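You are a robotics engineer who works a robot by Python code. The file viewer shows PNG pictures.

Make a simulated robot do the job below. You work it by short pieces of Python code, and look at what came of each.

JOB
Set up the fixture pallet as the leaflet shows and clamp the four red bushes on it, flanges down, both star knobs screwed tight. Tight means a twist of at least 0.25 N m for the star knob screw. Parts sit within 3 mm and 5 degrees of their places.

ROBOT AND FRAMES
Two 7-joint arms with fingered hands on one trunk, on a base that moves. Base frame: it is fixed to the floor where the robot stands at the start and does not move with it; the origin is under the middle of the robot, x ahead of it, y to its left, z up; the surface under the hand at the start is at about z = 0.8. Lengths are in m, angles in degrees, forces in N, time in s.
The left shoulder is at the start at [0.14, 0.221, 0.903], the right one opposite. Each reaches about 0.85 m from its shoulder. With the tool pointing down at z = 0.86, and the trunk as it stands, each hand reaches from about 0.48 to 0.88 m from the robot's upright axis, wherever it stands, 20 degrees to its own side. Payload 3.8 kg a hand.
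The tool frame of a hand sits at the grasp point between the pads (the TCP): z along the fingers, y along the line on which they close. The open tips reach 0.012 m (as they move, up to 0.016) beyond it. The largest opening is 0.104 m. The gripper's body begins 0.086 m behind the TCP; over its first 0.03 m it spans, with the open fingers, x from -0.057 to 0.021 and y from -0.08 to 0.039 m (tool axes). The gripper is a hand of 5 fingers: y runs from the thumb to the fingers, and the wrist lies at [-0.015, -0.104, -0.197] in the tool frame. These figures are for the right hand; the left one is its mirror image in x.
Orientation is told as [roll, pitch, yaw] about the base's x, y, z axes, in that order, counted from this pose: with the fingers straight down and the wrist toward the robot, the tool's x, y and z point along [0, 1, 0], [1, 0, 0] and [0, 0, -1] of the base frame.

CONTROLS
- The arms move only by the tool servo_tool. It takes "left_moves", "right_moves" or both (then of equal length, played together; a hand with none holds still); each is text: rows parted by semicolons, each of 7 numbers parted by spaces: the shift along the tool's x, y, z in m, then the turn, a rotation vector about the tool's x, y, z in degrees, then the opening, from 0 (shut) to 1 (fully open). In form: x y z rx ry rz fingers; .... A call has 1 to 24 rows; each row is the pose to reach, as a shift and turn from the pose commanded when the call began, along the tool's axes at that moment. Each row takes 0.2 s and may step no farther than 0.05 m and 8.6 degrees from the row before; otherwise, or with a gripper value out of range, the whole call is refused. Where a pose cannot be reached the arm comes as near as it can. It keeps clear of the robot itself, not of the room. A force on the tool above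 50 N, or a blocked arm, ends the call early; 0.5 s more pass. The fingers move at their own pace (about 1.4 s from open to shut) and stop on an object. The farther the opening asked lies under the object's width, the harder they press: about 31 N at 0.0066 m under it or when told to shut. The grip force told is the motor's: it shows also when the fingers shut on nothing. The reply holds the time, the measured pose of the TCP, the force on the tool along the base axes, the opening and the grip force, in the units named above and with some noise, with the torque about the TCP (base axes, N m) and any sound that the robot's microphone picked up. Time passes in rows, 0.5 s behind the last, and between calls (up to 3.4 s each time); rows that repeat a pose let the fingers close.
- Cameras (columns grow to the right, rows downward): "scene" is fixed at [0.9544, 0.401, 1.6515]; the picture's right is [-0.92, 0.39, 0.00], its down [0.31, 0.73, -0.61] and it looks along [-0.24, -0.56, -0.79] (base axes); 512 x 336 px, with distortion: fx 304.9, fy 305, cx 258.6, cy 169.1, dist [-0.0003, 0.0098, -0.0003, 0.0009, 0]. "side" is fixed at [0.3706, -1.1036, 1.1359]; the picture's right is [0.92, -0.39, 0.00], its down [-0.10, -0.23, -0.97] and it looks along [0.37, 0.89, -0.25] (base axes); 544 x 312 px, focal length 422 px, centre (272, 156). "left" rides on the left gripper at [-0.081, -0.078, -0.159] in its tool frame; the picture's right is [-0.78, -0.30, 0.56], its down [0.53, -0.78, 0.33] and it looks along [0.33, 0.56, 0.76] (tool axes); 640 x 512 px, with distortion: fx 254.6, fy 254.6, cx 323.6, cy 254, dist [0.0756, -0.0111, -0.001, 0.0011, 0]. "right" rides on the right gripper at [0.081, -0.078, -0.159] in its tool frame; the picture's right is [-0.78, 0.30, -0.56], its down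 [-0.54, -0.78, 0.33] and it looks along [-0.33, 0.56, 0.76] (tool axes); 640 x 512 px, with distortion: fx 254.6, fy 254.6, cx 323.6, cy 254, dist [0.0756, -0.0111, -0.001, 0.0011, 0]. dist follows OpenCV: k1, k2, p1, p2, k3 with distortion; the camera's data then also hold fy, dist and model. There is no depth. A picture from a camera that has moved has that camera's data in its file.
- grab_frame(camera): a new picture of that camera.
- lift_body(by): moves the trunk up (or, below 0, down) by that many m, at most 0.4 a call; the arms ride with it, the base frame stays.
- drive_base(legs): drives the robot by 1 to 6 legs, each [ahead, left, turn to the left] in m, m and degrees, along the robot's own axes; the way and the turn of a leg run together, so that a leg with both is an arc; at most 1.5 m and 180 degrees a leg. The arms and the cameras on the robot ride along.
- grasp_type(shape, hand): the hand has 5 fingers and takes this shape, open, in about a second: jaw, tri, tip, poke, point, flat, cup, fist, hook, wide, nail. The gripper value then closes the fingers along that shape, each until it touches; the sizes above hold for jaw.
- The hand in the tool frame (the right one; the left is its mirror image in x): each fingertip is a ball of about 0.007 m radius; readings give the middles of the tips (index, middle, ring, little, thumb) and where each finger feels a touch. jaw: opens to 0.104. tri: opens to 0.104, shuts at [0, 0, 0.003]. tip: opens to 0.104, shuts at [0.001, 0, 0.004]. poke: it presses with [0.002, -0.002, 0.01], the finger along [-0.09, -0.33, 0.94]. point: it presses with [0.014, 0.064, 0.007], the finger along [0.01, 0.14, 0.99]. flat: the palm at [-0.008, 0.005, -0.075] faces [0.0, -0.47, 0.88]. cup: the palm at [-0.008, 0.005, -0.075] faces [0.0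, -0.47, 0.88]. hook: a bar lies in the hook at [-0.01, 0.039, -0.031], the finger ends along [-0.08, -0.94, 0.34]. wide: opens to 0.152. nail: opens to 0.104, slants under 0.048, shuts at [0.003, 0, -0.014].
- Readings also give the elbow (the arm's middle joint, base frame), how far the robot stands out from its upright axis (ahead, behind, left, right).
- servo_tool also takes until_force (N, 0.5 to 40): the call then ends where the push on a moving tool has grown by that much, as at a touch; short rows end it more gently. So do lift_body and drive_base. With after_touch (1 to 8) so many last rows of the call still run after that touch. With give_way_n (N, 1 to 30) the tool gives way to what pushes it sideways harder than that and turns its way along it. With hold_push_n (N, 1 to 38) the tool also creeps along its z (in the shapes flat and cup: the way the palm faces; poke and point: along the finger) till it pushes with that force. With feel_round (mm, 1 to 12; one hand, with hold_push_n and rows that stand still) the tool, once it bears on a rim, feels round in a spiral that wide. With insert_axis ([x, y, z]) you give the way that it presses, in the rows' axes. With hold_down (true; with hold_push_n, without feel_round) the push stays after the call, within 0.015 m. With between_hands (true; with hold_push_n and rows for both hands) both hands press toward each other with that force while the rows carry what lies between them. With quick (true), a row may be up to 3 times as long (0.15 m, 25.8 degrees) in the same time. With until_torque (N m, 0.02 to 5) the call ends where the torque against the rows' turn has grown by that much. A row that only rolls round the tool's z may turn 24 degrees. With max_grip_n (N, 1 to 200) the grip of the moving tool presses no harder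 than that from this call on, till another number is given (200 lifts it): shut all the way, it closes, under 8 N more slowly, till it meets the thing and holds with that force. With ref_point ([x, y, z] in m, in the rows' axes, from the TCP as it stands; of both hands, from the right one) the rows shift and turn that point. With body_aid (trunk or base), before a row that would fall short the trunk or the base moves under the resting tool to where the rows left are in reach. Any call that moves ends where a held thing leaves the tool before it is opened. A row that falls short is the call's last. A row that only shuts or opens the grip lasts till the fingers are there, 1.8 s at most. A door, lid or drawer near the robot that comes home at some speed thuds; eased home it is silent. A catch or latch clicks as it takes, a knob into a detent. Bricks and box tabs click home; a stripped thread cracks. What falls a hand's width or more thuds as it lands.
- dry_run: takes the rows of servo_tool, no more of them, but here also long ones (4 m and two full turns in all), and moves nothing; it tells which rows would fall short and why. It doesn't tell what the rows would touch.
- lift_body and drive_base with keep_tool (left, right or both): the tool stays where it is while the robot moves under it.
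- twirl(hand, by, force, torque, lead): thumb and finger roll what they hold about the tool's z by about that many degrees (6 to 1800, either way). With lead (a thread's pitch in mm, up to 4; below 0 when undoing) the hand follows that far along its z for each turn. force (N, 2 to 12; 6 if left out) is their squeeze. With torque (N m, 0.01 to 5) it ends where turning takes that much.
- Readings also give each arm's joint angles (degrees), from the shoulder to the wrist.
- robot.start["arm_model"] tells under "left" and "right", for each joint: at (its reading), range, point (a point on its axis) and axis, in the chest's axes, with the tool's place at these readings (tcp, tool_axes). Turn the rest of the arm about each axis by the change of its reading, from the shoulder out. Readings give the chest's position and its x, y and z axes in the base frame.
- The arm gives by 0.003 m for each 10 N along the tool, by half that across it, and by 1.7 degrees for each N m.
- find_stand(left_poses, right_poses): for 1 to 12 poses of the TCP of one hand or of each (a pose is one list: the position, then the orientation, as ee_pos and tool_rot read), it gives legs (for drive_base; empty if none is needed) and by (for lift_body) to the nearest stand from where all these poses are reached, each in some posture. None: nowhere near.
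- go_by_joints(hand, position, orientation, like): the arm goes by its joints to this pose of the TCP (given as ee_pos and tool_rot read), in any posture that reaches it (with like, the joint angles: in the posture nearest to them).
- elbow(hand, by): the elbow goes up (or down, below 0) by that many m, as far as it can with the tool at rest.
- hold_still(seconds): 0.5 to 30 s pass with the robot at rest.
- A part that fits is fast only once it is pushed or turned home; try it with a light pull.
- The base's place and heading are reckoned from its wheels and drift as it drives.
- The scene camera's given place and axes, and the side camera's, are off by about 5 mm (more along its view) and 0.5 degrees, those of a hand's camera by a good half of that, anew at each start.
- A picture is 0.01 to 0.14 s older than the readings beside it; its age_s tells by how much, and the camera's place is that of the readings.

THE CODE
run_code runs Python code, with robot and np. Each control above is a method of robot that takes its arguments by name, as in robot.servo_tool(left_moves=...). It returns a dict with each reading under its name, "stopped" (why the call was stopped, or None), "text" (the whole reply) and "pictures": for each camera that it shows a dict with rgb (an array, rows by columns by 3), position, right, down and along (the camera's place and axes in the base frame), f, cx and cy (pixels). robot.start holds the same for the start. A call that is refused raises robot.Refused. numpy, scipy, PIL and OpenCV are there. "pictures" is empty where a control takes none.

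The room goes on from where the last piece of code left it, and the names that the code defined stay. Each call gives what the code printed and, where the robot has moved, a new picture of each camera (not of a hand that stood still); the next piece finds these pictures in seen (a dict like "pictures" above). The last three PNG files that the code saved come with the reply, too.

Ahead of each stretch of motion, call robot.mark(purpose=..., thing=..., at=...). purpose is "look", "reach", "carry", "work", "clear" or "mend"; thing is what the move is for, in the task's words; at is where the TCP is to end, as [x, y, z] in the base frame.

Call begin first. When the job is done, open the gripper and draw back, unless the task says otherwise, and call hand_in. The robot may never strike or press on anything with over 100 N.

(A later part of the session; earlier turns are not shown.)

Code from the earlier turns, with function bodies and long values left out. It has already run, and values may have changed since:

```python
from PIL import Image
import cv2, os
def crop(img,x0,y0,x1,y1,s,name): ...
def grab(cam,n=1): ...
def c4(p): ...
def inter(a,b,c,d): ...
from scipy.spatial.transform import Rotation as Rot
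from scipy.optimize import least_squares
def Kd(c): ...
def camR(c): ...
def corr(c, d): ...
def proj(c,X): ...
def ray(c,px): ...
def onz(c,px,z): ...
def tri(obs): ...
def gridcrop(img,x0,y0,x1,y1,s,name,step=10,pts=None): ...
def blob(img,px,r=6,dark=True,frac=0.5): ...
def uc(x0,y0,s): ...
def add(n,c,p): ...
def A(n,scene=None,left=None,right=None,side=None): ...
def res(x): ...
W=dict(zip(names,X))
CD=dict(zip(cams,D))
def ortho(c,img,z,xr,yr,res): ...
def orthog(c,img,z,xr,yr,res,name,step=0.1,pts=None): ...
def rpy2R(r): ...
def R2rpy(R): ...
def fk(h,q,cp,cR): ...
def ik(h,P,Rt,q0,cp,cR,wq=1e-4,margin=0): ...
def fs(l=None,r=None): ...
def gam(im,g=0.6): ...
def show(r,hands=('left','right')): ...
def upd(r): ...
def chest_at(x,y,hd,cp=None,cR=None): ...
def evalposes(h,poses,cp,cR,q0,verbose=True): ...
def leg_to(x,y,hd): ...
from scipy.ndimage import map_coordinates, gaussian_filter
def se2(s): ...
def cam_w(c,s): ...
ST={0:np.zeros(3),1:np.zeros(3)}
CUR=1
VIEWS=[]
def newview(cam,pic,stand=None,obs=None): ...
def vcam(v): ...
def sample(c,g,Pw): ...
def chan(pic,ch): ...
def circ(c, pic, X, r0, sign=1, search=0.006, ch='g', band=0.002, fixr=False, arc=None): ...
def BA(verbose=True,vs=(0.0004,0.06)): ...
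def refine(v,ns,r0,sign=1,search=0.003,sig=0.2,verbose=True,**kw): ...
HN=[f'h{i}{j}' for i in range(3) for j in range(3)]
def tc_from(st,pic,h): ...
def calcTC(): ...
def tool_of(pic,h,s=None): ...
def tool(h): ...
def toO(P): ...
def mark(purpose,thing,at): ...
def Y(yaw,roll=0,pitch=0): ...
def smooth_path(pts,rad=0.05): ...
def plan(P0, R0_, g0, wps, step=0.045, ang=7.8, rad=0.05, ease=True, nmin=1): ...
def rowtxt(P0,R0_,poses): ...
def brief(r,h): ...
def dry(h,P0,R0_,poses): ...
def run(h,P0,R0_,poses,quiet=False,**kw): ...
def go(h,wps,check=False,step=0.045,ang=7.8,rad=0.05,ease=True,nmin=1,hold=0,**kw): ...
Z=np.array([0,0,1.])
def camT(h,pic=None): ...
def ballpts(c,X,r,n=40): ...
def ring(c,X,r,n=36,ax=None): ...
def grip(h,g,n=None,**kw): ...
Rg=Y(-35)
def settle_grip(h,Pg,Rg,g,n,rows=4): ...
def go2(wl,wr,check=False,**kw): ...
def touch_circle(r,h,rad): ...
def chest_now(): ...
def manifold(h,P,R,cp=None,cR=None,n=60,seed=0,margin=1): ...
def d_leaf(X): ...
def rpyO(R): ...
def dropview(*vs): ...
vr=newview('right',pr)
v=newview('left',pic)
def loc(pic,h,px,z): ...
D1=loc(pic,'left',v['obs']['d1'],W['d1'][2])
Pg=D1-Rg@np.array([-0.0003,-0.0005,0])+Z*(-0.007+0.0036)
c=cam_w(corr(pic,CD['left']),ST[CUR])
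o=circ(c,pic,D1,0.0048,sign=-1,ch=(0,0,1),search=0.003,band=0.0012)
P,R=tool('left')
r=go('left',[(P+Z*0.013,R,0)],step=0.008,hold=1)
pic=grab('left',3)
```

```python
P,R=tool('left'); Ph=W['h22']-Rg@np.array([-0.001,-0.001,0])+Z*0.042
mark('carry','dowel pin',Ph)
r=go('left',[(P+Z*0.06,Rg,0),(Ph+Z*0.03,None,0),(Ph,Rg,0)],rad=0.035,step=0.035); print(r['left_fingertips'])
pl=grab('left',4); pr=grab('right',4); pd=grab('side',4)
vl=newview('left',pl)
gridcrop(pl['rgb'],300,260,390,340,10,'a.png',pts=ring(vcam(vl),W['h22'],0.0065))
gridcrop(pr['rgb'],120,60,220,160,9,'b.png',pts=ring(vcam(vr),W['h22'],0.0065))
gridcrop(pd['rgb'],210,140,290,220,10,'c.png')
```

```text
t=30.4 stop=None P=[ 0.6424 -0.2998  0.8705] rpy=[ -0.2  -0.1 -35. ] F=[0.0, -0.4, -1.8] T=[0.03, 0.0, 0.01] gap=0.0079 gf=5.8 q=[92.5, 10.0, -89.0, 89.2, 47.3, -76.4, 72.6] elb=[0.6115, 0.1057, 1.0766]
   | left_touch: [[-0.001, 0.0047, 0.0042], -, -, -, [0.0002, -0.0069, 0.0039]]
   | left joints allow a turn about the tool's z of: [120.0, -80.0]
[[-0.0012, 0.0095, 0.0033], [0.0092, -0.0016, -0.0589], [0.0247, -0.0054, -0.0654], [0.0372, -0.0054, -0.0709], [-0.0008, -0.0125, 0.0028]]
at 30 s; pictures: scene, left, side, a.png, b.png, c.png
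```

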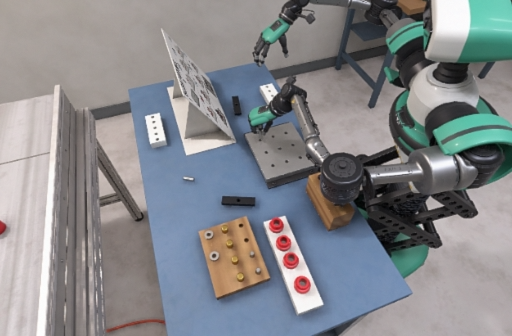

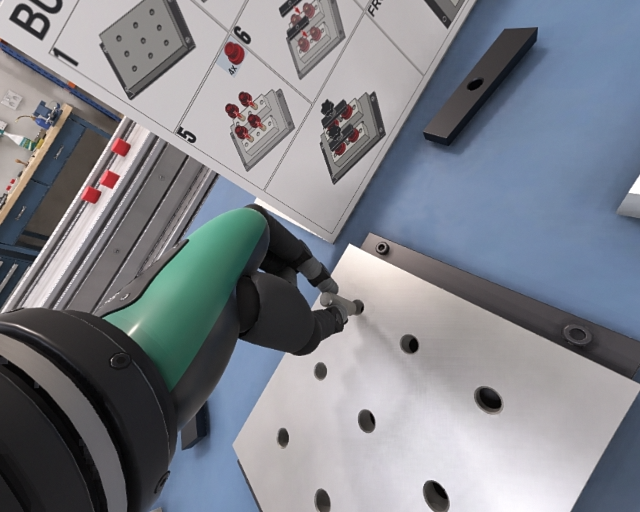

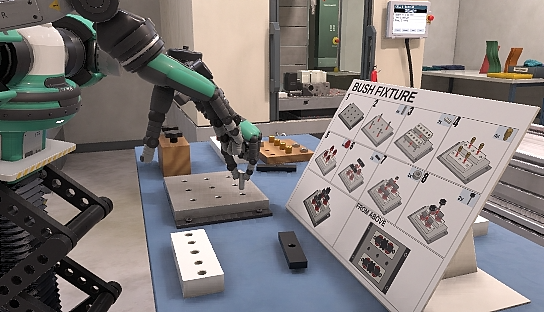

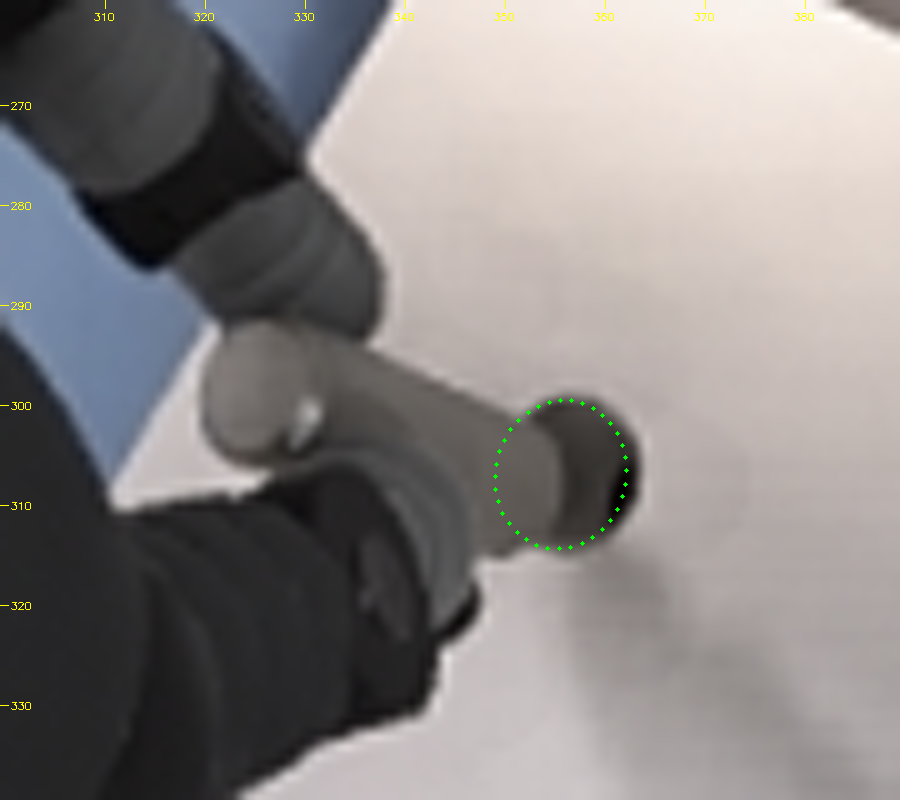

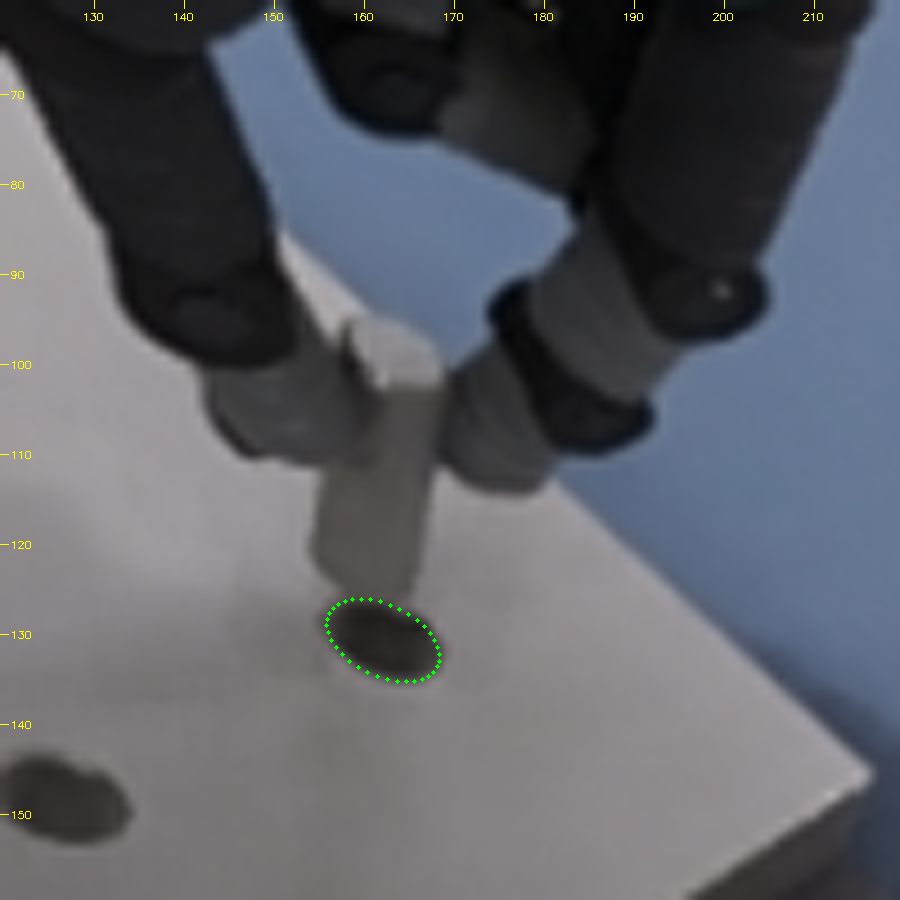

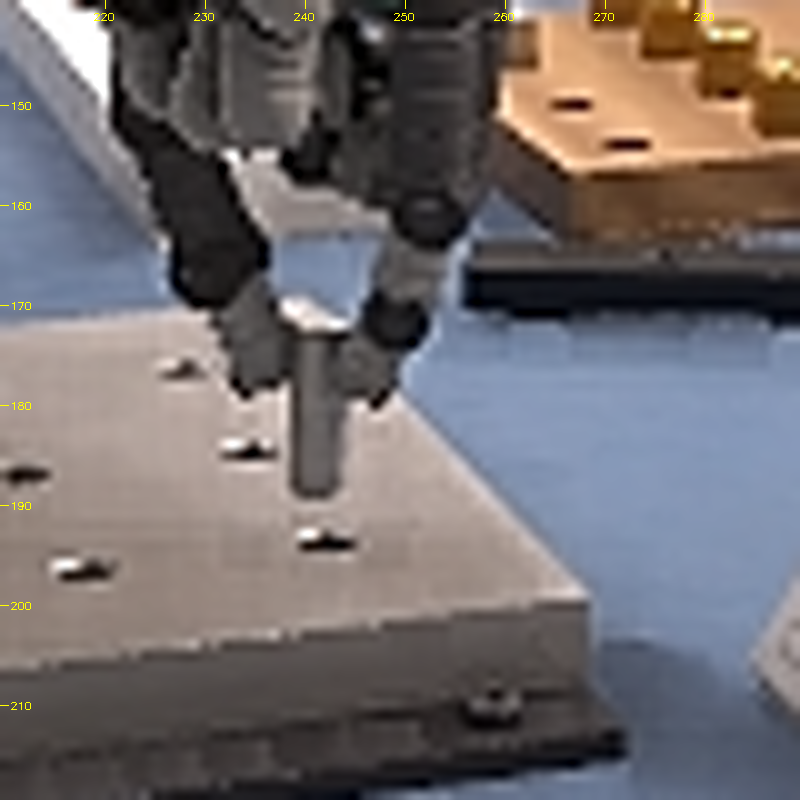

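```python
refine(vl,[n for n in HN if n!='h22']+['barB'],0.0066)
BA()
def cyl_edges(c,T,B,r,ch=0.001):
    ax=(T-B)/np.linalg.norm(T-B); pts=[];nrm=[]
    d=(T+B)/2-c['position']; s=np.cross(ax,d); s/=np.linalg.norm(s); f=np.cross(ax,s)
    if f@d>0: f=-f
    for t in np.linspace(0.1,0.9,14):
        for sg in(1,-1): X=B+(T-B)*t+sg*r*s; pts.append(X); nrm.append(sg*s)
    for th in np.radians(np.linspace(-70,70,9)):
        u=np.cos(th)*f+np.sin(th)*s; pts.append(B+ax*ch*0.7+(r-ch*0.3)*u); nrm.append(u)
        u=-np.cos(th)*f+np.sin(th)*s; pts.append(T-ax*ch*0.7+(r-ch*0.3)*u); nrm.append(u)
    pts=np.array(pts); uv=proj(c,pts); n=proj(c,pts+1e-4*np.array(nrm))-uv
    return uv,n/np.linalg.norm(n,axis=1,keepdims=True)
def fit_cyl(views,T,B,r,L,band=1.5,its=3,ch=0.001,prior=0.003):
    def mk(x): ax=np.r_[x[3:5],1]; ax/=np.linalg.norm(ax); return x[:3]+ax*L/2,x[:3]-ax*L/2
    ax=(T-B); x=np.r_[(T+B)/2,ax[:2]/ax[2]]; x00=x.copy()
    for it in range(its):
        tg=[]
        for c,pic in views:
            uv,n=cyl_edges(c,*mk(x),r,ch); o=np.arange(-band,band+.01,0.1); Q=uv[:,None]+n[:,None]*o[None,:,None]
            I=np.stack([map_coordinates(pic['f32'][...,k],[Q[...,1],Q[...,0]],order=3,prefilter=False) for k in range(3)],-1)
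            g=np.linalg.norm(np.gradient(I,axis=1),axis=2)*10; k=g.argmax(1); w=g.max(1); ok=(k>0)&(k<len(o)-1)&(w>6)
            tg.append((uv+n*o[k][:,None],n,np.clip(w/25,0,1)*ok))
        def f(x): return np.concatenate([w*((cyl_edges(c,*mk(x),r,ch)[0]-q)*n).sum(1) for (c,_),(q,n,w) in zip(views,tg)]+[(x-x00)/np.r_[[prior]*3,0.2,0.2]*0.3])
        x=least_squares(f,x,loss='cauchy',f_scale=0.3,x_scale=[1e-3]*3+[0.05]*2).x
    return mk(x)
cl=vcam(vl); cr=vcam(vr); cd=vcam(VIEWS[1])
T=tri([(cl,(325.5,298.6)),(cr,(163.3,98.8))]); B=tri([(cl,(350.3,308.2)),(cr,(159.7,122))]); print(T,B,np.linalg.norm(T-B))
T,B=fit_cyl([(cl,pl),(cr,pr),(cd,pd)],T,B,0.006,0.036); print(T,B,'tilt',np.degrees((T-B)[:2]/0.036),'off',(B-W['h22'])*1000)
P,R=tool('left'); print('tool',R.T@(T-P),R.T@(B-P))
def tile(items,name,s=8,half=35):
    out=[]
    for pic,pts in items:
        m=np.round(np.mean(pts,0)).astype(int); im=cv2.copyMakeBorder(pic['rgb'],200,200,200,200,cv2.BORDER_CONSTANT); x0,y0=m-half
        c=cv2.resize(im[y0+200:y0+200+2*half,x0+200:x0+200+2*half],None,fx=s,fy=s,interpolation=cv2.INTER_CUBIC).copy()
        for p in pts: cv2.circle(c,(int(round((p[0]-x0+.5)*s-.5)),int(round((p[1]-y0+.5)*s-.5))),1,(0,255,0),-1)
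        cv2.putText(c,f'{x0},{y0} x{s}',(3,12),0,0.4,(255,255,0),1); out.append(c)
    Image.fromarray(np.hstack(out)).save(name)
tile([(p,np.vstack([cyl_edges(c,T,B,0.006)[0],ring(c,W['h22'],0.0066)])) for c,p in ((cl,pl),(cr,pr),(cd,pd))],'a.png',s=8,half=30)
```

```text
left h01 [-1.22 -0.5 ] r 7.08 med 0.05 ok 0.94 True
left h02 [-0.55 -0.64] r 6.63 med 0.10 ok 1.00 True
left h10 [-0.9  -0.32] r 6.93 med 0.10 ok 0.83 True
left h11 [-1.25 -0.29] r 7.01 med 0.09 ok 1.00 True
left h12 [-0.58 -0.53] r 6.71 med 0.05 ok 1.00 True
left h20 [-1.58 -1.07] r 6.29 med 0.18 ok 1.00 False
left h21 [-0.97 -0.24] r 6.97 med 0.09 ok 1.00 True
left barB [-0.22 -0.79] r 6.46 med 0.17 ok 0.83 False
scene [-0.2  1.8 -5.9] [0.05 0.5  0.59] sd [2.1 2.1 1.9] [0.1  0.11 0.1 ]
side [2.5 1.9 1.9] [-0.17  0.01 -0.03] sd [1.8 1.8 2. ] [0.07 0.09 0.11]
left [-0.7  1.  -1.3] [-0.35 -0.18  0.23] sd [1.1 1.1 1.2] [0.08 0.09 0.07]
right [0.9 0.7 2.1] [-0.17 -0.02  0.26] sd [1.2 1.  1.3] [0.08 0.09 0.07]
stand 1 [0.4117 0.8677] -0.7617069113270817
right 41 rms 0.28 worst tray_c0 0.67 d [0.08 0.39 0.25] [-0.074  0.042 -0.042]
left 13 rms 0.33 worst pal_c0 0.6 d [-0.38  0.07 -0.81] [-0.048 -0.015 -0.022]
right 12 rms 0.33 worst pal_c2 0.84 d [-0.34 -0.26  0.05] [ 0.043 -0.052  0.012]
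left 7 rms 0.18 worst tray_c0b 0.28 d [ 0.08 -0.21 -0.12] [0.012 0.006 0.001]
left 5 rms 0.19 worst h10 0.26 d [0.19 0.08 0.21] [0.007 0.008 0.005]
right 12 rms 0.10 worst h11 0.2 d [ 0.29 -0.11 -0.23] [0.018 0.01  0.049]
left 6 rms 0.28 worst p0 0.43 d [ 0.45 -0.11  0.21] [ 0.01   0.047 -0.035]
left 6 rms 0.21 worst h11 0.4 d [-0.2   0.05  0.17] [ 0.033 -0.002  0.053]
[ 0.6415 -0.2995  0.8759] [ 0.6388 -0.2995  0.8418] 0.03425655960032578
[ 0.6429 -0.299   0.8744] [ 0.6403 -0.299   0.8385] tilt [ 4.1535 -0.0316] off [-1.7424  2.5007 11.4573]
tool [ 0.0014 -0.0002 -0.0039] [ 0.     -0.0025  0.032 ]
at 30 s; pictures: a.png
```

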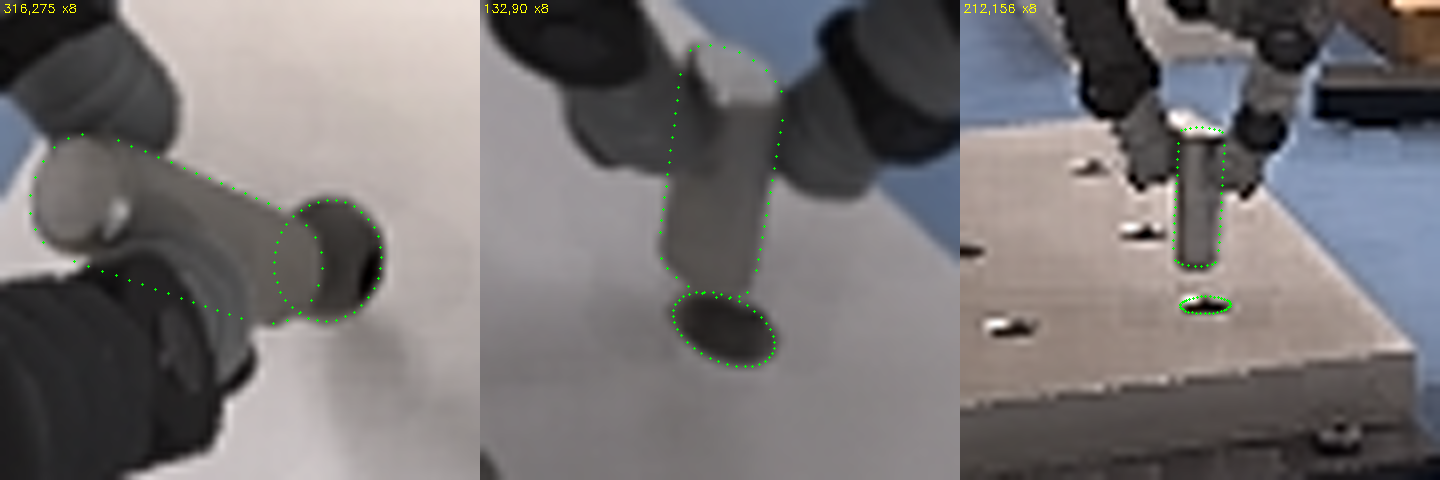

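```python
def aim(h,T,B,target,gain=1.0):
    P,R=tool(h); ax=(T-B)/np.linalg.norm(T-B)
    dR=Rot.from_rotvec(gain*Rot.align_vectors([Z],[ax])[0].as_rotvec()).as_matrix()
    return target+dR@(P-B),dR@R
def meas_cyl(hole,Tt,Bt,r=0.006,L=0.036,refs=None,rr=0.0066,h='left',use=('right','side'),band=1.5,name='a.png',ch=0.001):
    pl=grab(h,3); vl=newview(h,pl); refine(vl,refs,rr,verbose=False); 
    fitview(vl); cl=vcam(vl); P,R=tool_of(pl,h); views=[(cl,pl)]
    if 'right' in use: views.append((vcam(vr),grab('right',3)))
    if 'side' in use: views.append((vcam(VIEWS[1]),grab('side',3)))
    T,B=fit_cyl(views,P+R@Tt,P+R@Bt,r,L,band=band,ch=ch)
    print('refs',len(vl['obs']),'tilt',np.round(np.degrees((T-B)[:2]/L),1),'off',np.round((B-hole)*1000,2),'tool T',np.round(R.T@(T-P)*1000,1),'B',np.round(R.T@(B-P)*1000,1))
    tile([(p,np.vstack([cyl_edges(c,T,B,r,ch)[0],ring(c,hole,rr)])) for c,p in views],name,s=8,half=30)
    return T,B,R.T@(T-P),R.T@(B-P)
def fitview(v):
    if not v['obs']: return
    ns=list(v['obs']); X=np.array([W[n] for n in ns]); U=np.array([v['obs'][n] for n in ns])
    def f(d): v['d']=d; return np.r_[((proj(vcam(v),X)-U)/0.25).ravel(),d/np.r_[[0.0005]*3,[np.radians(0.08)]*3]]
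    v['d']=least_squares(f,np.zeros(6),x_scale=1e-3,loss='soft_l1').x
Tt,Bt=R.T@(T-P),R.T@(B-P)
Pn,Rn=aim('left',T,B,W['h22']+Z*0.003,0.8)
r=go('left',[(Pn,Rn,0)],step=0.006,ang=2)
T,B,Tt,Bt=meas_cyl(W['h22'],Tt,Bt,refs=[n for n in HN if n!='h22'])
```

```text
t=31.5 stop=None P=[ 0.6428 -0.3015  0.8619] rpy=[  1.9  -2.8 -35.1] F=[-0.4, 0.9, -1.2] T=[0.02, 0.02, 0.0] gap=0.0079 gf=5.9 q=[92.2, 9.2, -91.1, 89.9, 43.2, -76.8, 74.8] elb=[0.6059, 0.1035, 1.0722]
   | left_touch: [[-0.001, 0.005, 0.0039], -, -, -, [-0.0001, -0.0068, 0.0033]]
   | left joints allow a turn about the tool's z of: [120.0, -80.0]
refs 5 tilt [-0.3 -0. ] off [-0.74  0.83  3.53] tool T [-0.2 -1.7 -4.8] B [-1.3 -3.3 31.1]
at 31 s; pictures: scene, left, side, a.png
```

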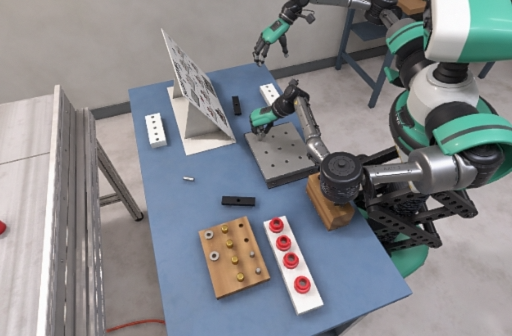

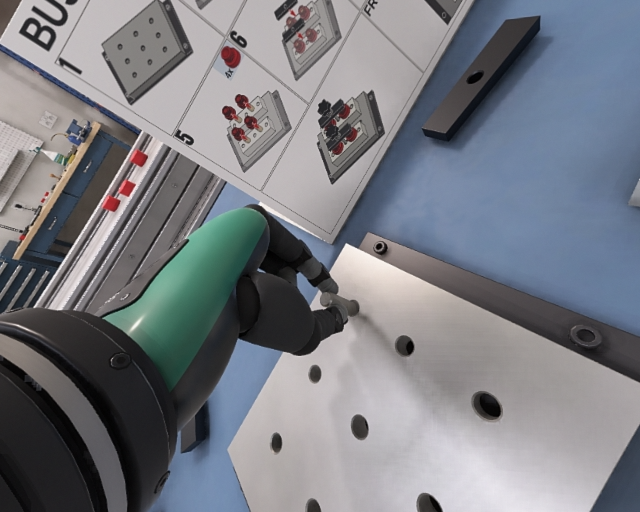

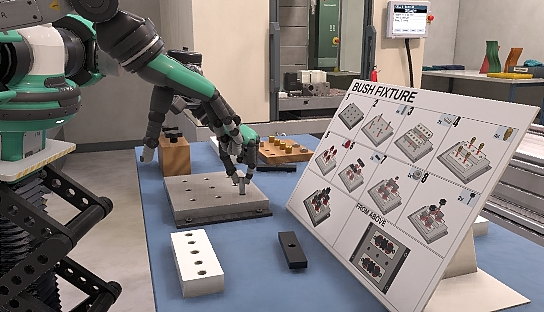

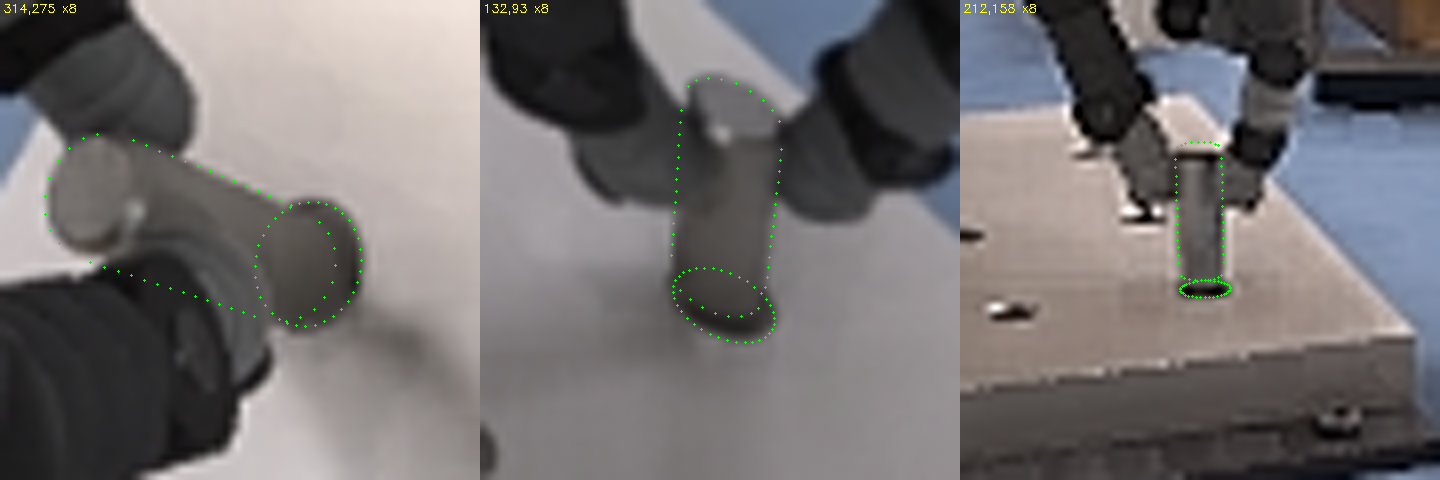

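```python
P,R=tool('left'); d=W['h22']-B; d[2]=0
mark('work','dowel pin',P+d-Z*0.0195)
poses=[(P+d-Z*z,R,0) for z in (0.0015,0.0035,0.0055,0.008,0.011,0.014,0.017,0.0195)]
r=run('left',P,R,poses,until_force=4); print(r['left_fingertips'])
P2,R2=tool('left'); print('sunk',(P-P2)*1000)
pl=grab('left',2); pr=grab('right',2); pd=grab('side',2)
tile([(p,ring(c,W['h22']+Z*0.0,0.0066)) for c,p in ((cam_w(corr(pl,CD['left']),ST[CUR]),pl),(vcam(vr),pr),(vcam(VIEWS[1]),pd))],'a.png',s=8,half=30)
```

```text
t=33.6 stop=None P=[ 0.6443 -0.3031  0.8441] rpy=[  1.9  -2.8 -35.2] F=[-1.9, 1.3, -0.3] T=[0.01, 0.02, -0.01] gap=0.0078 gf=3.1 q=[90.5, 8.8, -92.0, 88.6, 41.5, -75.3, 75.1] elb=[0.6093, 0.0994, 1.0623]
   | left_touch: [[-0.0009, 0.0038, 0.0038], -, -, -, [-0.0003, -0.0065, 0.0039]]
   | left joints allow a turn about the tool's z of: [120.0, -70.0]
[[-0.0022, 0.0092, 0.0043], [0.008, -0.0027, -0.0565], [0.0246, -0.0043, -0.0633], [0.0363, -0.0064, -0.0683], [0.0001, -0.0132, 0.0025]]
sunk [-1.436   1.6376 17.8294]
at 34 s; pictures: scene, left, side, a.png
```

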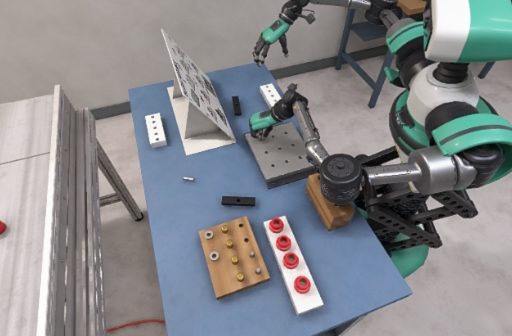

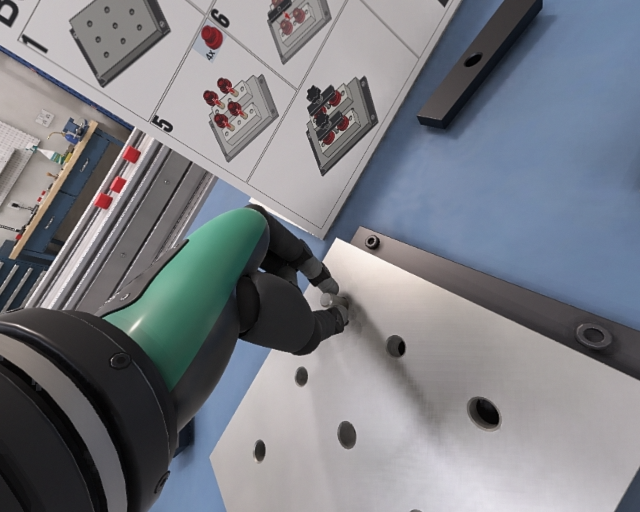

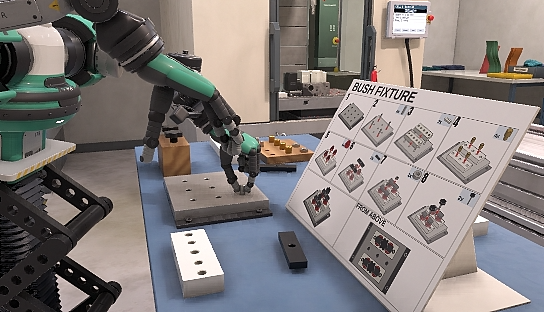

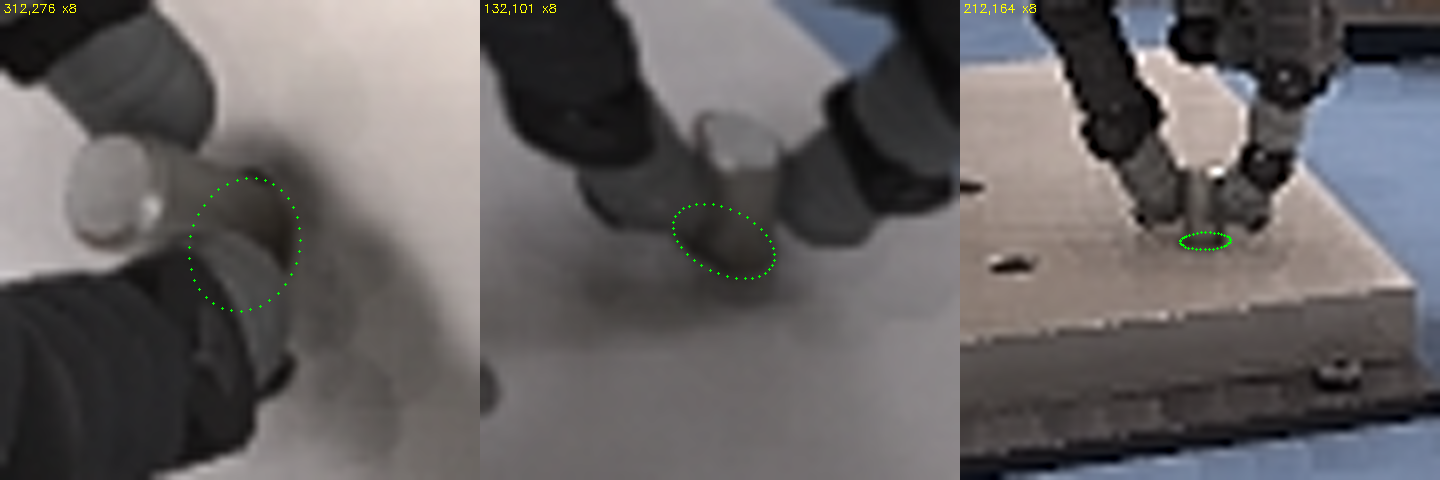

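```python
P,R=tool('left'); d=np.array([-0.0005,0.0005,0])
poses=[(P+d-Z*z,R,0) for z in (0.0015,0.003,0.0045,0.006)]
r=run('left',P,R,poses,until_force=6); print(r['left_fingertips'])
P2,R2=tool('left'); print('sunk',(P-P2)*1000)
pl=grab('left',2); pr=grab('right',2); pd=grab('side',2)
tile([(p,np.vstack([ring(c,W['h22']+Z*z,0.006) for z in (0,0.017)])) for c,p in ((cam_w(corr(pl,CD['left']),ST[CUR]),pl),(vcam(vr),pr),(vcam(VIEWS[1]),pd))],'a.png',s=8,half=30)
```

```text
t=35.1 stop=stopped in row 4 (left hand): the force on the tool changed by as much as was asked; the commanded pose now lies on the row's line, as far along as the tool got P=[ 0.6425 -0.3023  0.8417] rpy=[  1.8  -2.8 -35.2] F=[-0.5, 0.3, 1.4] T=[0.0, 0.02, -0.01] gap=0.0062 gf=5.7 q=[90.1, 8.8, -92.1, 88.6, 41.1, -75.2, 75.2] elb=[0.6091, 0.1035, 1.0609]
   | left_touch: [[-0.0008, 0.0044, 0.004], -, -, -, [0.0, -0.0082, 0.0047]]
   | left joints allow a turn about the tool's z of: [120.0, -70.0]
   | stopped in row 4 (left hand): the force on the tool changed by as much as was asked; the commanded pose now lies on the row's line, as far along as the tool got
[[-0.0013, 0.0099, 0.0045], [0.008, -0.0027, -0.0565], [0.0246, -0.0043, -0.0633], [0.0365, -0.0059, -0.0691], [0.0001, -0.0132, 0.0025]]
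sunk [ 1.7327 -0.8643  2.366 ]
at 35 s; pictures: scene, side, a.png
```

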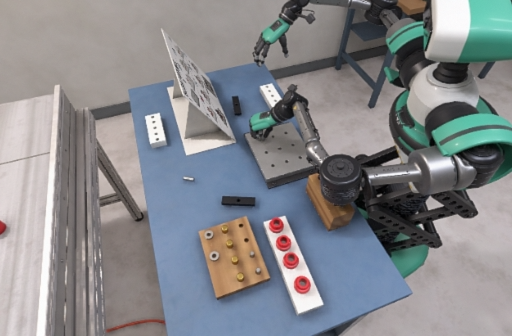

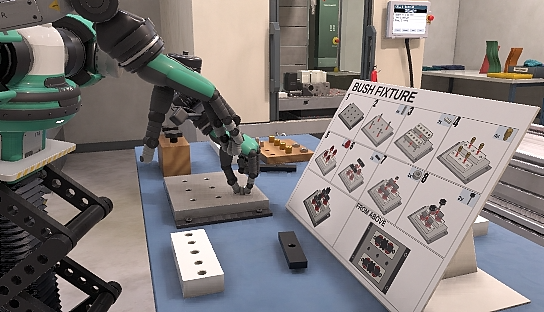

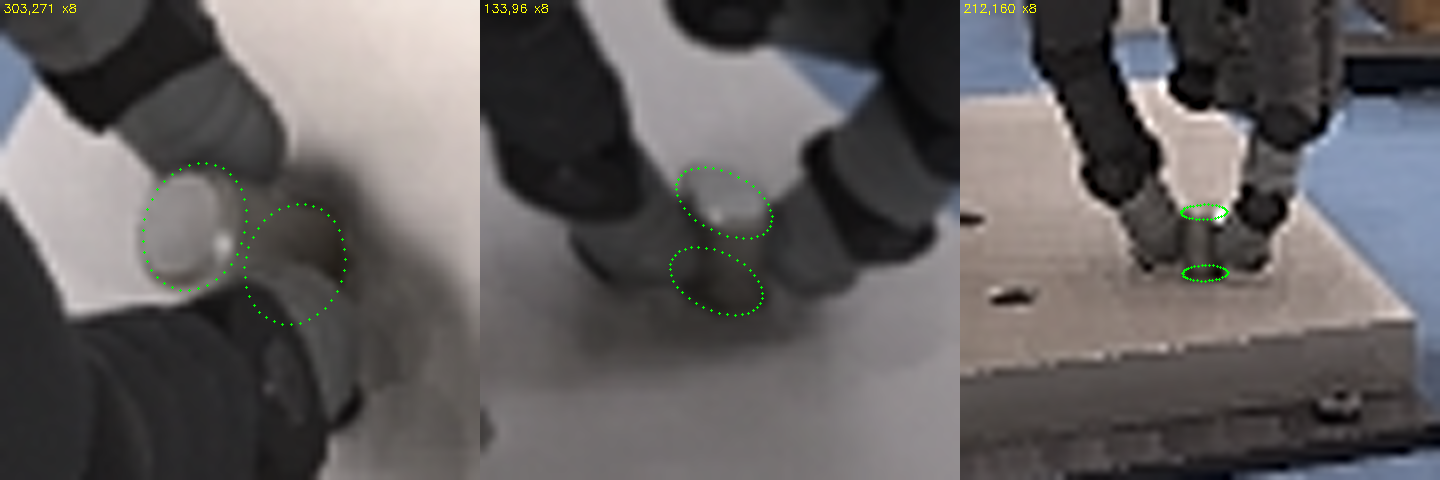

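```python
def top_h(hole,zs=(0.013,0.022),r0=0.0048):
    # height of a centred peg's top over the hole from both hand cameras
    out=[]
    pl=grab('left',3); v=newview('left',pl); refine(v,[n for n in HN if n not in FILLED],0.0066,verbose=False); fitview(v)
    items=[]
    for c,p in ((vcam(v),pl),(vcam(vr),grab('right',3)),(vcam(VIEWS[1]),grab('side',3))): items.append((c,p))
    return items
FILLED=['h22']
P,R=tool('left'); Hh=W['h22']
mark('work','dowel pin',Hh+Z*0.028)
Pa=Hh-Rg@np.array([-0.0005,-0.001,0])
poses=[(P,R,0.2),(P,R,0.2),(Pa+Z*0.026,Rg,0.2),(Pa+Z*0.036,Rg,0.15),(Pa+Z*0.037,Rg,0.0),(Pa+Z*0.037,Rg,0.0)]
r=run('left',P,R,poses,max_grip_n=10); print(r['left_fingertips'])
it=top_h(Hh); tile([(p,np.vstack([ring(c,Hh+Z*z,0.006) for z in (0,0.017)])) for c,p in it],'a.png',s=8,half=30)
P,R=tool('left')
r=run('left',P,R,[(P-Z*z,R,0) for z in np.arange(0.003,0.0211,0.003)],until_force=20); print(r['left_fingertips'])
print('TCP over pallet',(tool('left')[0]-Hh)*1000)
```

```text
t=38.6 stop=None P=[ 0.6446 -0.3029  0.863 ] rpy=[ -0.1   0.  -35.1] F=[1.1, 0.6, -1.5] T=[-0.01, -0.01, 0.01] gap=0.0 gf=10.3 q=[91.2, 9.5, -88.7, 88.1, 46.2, -76.2, 72.0] elb=[0.6101, 0.1011, 1.0669]
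   | left joints allow a turn about the tool's z of: [110.0, -70.0]
[[-0.0025, 0.0028, 0.0042], [0.0089, -0.0044, -0.0501], [0.0241, -0.0069, -0.058], [0.0362, -0.0078, -0.0634], [0.0012, -0.0062, 0.0027]]
t=40.7 stop=stopped in row 7 (left hand): the force on the tool changed by as much as was asked; the commanded pose now lies on the row's line, as far along as the tool got P=[ 0.6432 -0.3008  0.856 ] rpy=[ -0.2  -0.3 -35.1] F=[-0.5, 0.4, 3.6] T=[0.01, -0.02, 0.02] gap=0.0 gf=5.1 q=[90.0, 9.6, -88.8, 88.3, 44.7, -75.8, 72.5] elb=[0.609, 0.106, 1.0641]
   | left joints allow a turn about the tool's z of: [120.0, -70.0]
   | stopped in row 7 (left hand): the force on the tool changed by as much as was asked; the commanded pose now lies on the row's line, as far along as the tool got
[[-0.0053, 0.0023, 0.0046], [0.0088, -0.004, -0.054], [0.0249, -0.006, -0.0613], [0.0357, -0.007, -0.0671], [0.0008, -0.0066, 0.0039]]
TCP over pallet [ 1.148   0.7567 28.9664]
at 41 s; pictures: scene, left, side, a.png
```

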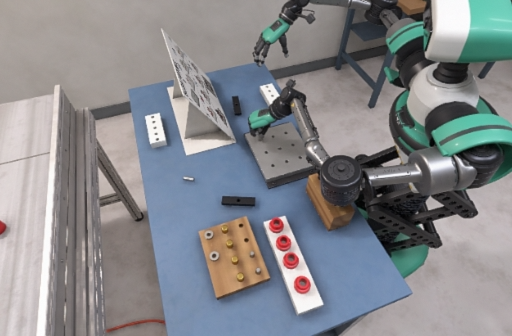

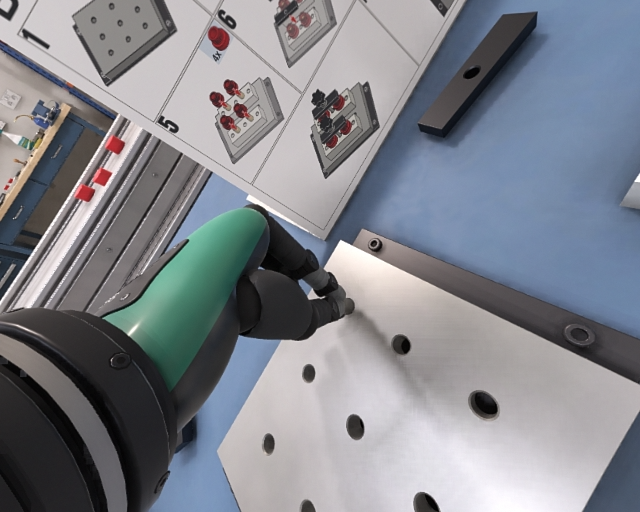

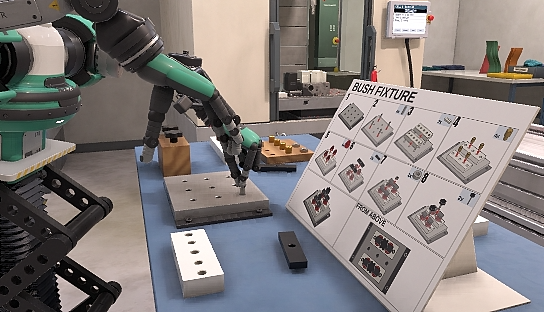

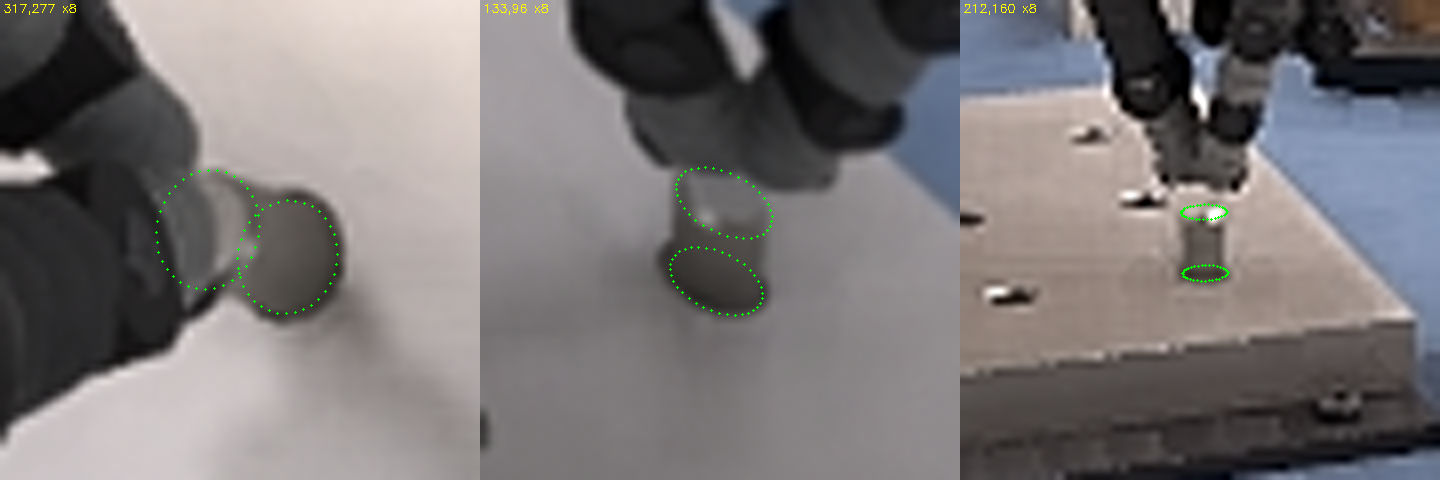

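```python
PC=np.array([-0.0005,-0.0012,0])
def top_in_tool(h,X,r0,chn,band=0.0012):
    pic=grab(h,3); c=cam_w(corr(pic,CD[h]),ST[CUR]); P,R=tool_of(pic,h)
    o=circ(c,pic,X,r0,sign=-1,ch=chn,search=0.003,band=band); print('top in tool',np.round(R.T@(o[0]-P)*1000,2),'vs map',np.round((o[0]-X)*1000,2),'r %.2f med %.2f ok %.2f'%(o[1]*1000,o[2],o[3]))
    tile([(pic,ring(c,o[0],o[1]))],'g.png',s=8,half=40); return o[0]
def approach(n,Rg,g,depth,up=0.05,via=[]):
    P,R=tool('left'); Pg=W[n]-Rg@PC+Z*(-depth+0.0034)
    return go('left',[(P+Z*up,None,None)]+via+[(Pg+Z*0.06,Rg,g),(Pg+Z*0.002,Rg,g)],rad=0.04)
mark('reach','dowel pin',W['d2'])
r=approach('d2',Rg,0.25,0.007)
X=top_in_tool('left',W['d2'],0.0049,(0,0,1))
pr=grab('right',3); pd=grab('side',3)
tile([(p,np.vstack([ring(c,Hh+Z*z,0.006) for z in (0,0.017)])) for c,p in ((vcam(vr),pr),(vcam(VIEWS[1]),pd))],'a.png',s=10,half=25)
```

```text
t=43.8 stop=None P=[0.8418 0.0945 0.8383] rpy=[  0.    0.3 -35. ] F=[0.9, -0.2, 0.2] T=[-0.01, 0.03, 0.0] gap=0.0257 gf=0.1 q=[85.1, 74.5, -84.9, 102.7, 69.6, -47.0, 23.9] elb=[0.5374, 0.4121, 1.0815]
   | left joints allow a turn about the tool's z of: [130.0, -170.0]
top in tool [-1.81 -0.74 -3.46] vs map [-1.04 -0.79  0.  ] r 5.49 med 0.17 ok 0.81
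at 44 s; pictures: scene, left, side, g.png, a.png
```

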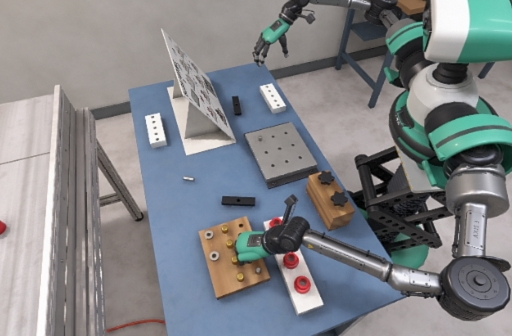

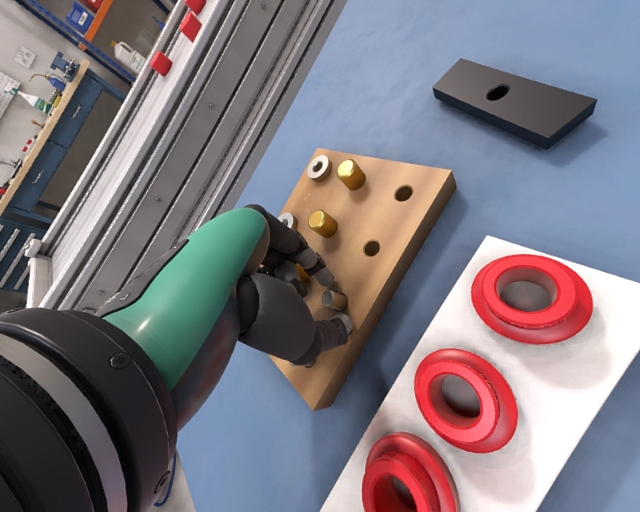

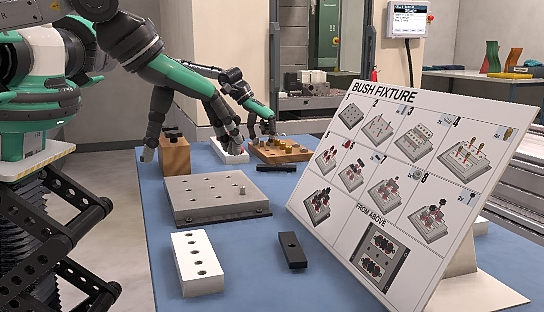

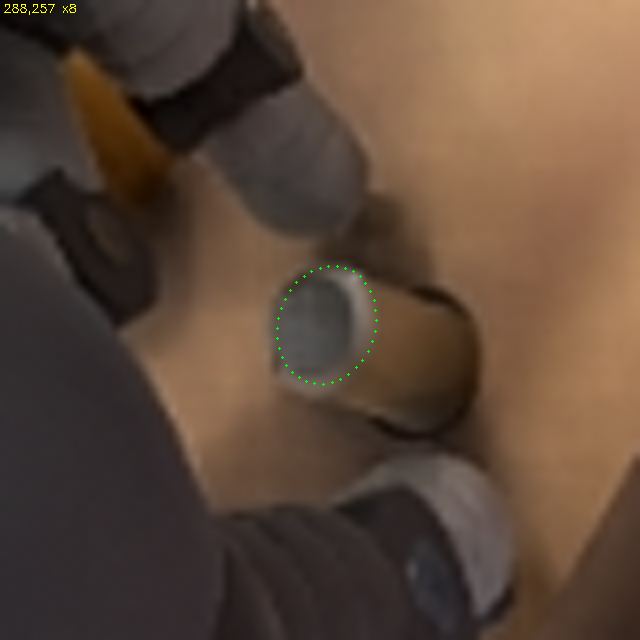

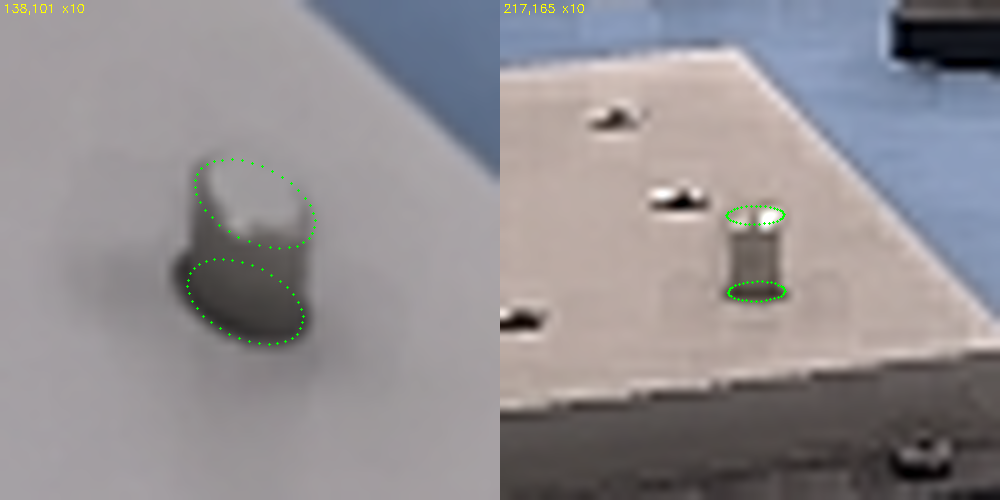

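```python
P,R=tool('left')
r=settle_grip('left',P+R@np.array([-0.0012,0.0002,0]),R,0.0,6)
pic=grab('left',2); gridcrop(pic['rgb'],290,250,380,340,7,'g.png')
def touches(r,h='left'):
    import re
    L=[l for l in r['text'].split('\n') if l.startswith(h+'_touch')]
    if not L: return np.zeros((0,3))
    return np.array([[float(x) for x in m.split(',')] for m in re.findall(r'\[([-0-9., e]+)\]',L[0])])
tc=touches(r); tp=np.array(r['left_fingertips'])[[0,4]]; print(tc.mean(0),tp.mean(0))
def carry(hole,Bt,Rg,clear=0.004,up=0.06,over=0.035,thing='dowel pin',via=[]):
    P,R=tool('left'); Ph=hole+Z*clear-Rg@Bt
    mark('carry',thing,Ph)
    return go('left',[(P+Z*up,None,0)]+via+[(Ph+Z*over,Rg,0),(Ph,Rg,0)],rad=0.035,step=0.038)
if len(tc)==2 and abs(tc.mean(0)[0]-tp.mean(0)[0])<0.0015:
    Tt=np.array([-0.0005,-0.0012,-0.004]); Bt=np.array([-0.0008,-0.0016,0.032])
    r=carry(W['h20'],Bt,Rg,0.005)
    T,B,Tt,Bt=meas_cyl(W['h20'],Tt,Bt,refs=[n for n in HN if n not in FILLED+['h20']],band=2.2)
```

```text
t=45.3 stop=None P=[0.8423 0.0924 0.8379] rpy=[  0.2   0.2 -35.1] F=[-1.4, 0.5, -0.2] T=[0.03, 0.02, 0.03] gap=0.0095 gf=6.1 q=[85.2, 74.3, -84.8, 102.9, 69.4, -47.3, 24.3] elb=[0.5389, 0.4091, 1.0865]
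   | left_touch: [[0.0009, 0.006, 0.0043], -, -, -, [0.0007, -0.0062, 0.003]]
   | left joints allow a turn about the tool's z of: [130.0, -170.0]
   tips [[-0.0015, 0.0096, 0.0039], [0.0093, -0.0031, -0.0486], [0.0252, -0.0071, -0.0566], [0.0364, -0.0077, -0.0635], [0.0004, -0.0124, 0.0029]]
[ 0.0008 -0.0001  0.0037] [-0.0006 -0.0014  0.0034]
t=48.2 stop=None P=[ 0.653  -0.1745  0.8655] rpy=[  0.1   0.2 -35.1] F=[0.0, 0.5, -0.5] T=[0.01, 0.01, 0.05] gap=0.0091 gf=3.0 q=[89.0, 34.4, -87.1, 114.5, 45.3, -78.2, 72.3] elb=[0.6211, 0.2283, 1.0644]
   | left_touch: [[0.0, 0.006, 0.0043], -, -, -, [0.0003, -0.0057, 0.0026]]
   | left joints allow a turn about the tool's z of: [210.0, -120.0]
refs 6 tilt [5.3 0.2] off [0.71 1.02 5.53] tool T [ 2.2 -0.2 -3.1] B [ 0.1 -2.7 32.8]
at 48 s; pictures: scene, left, side, g.png, a.png
```

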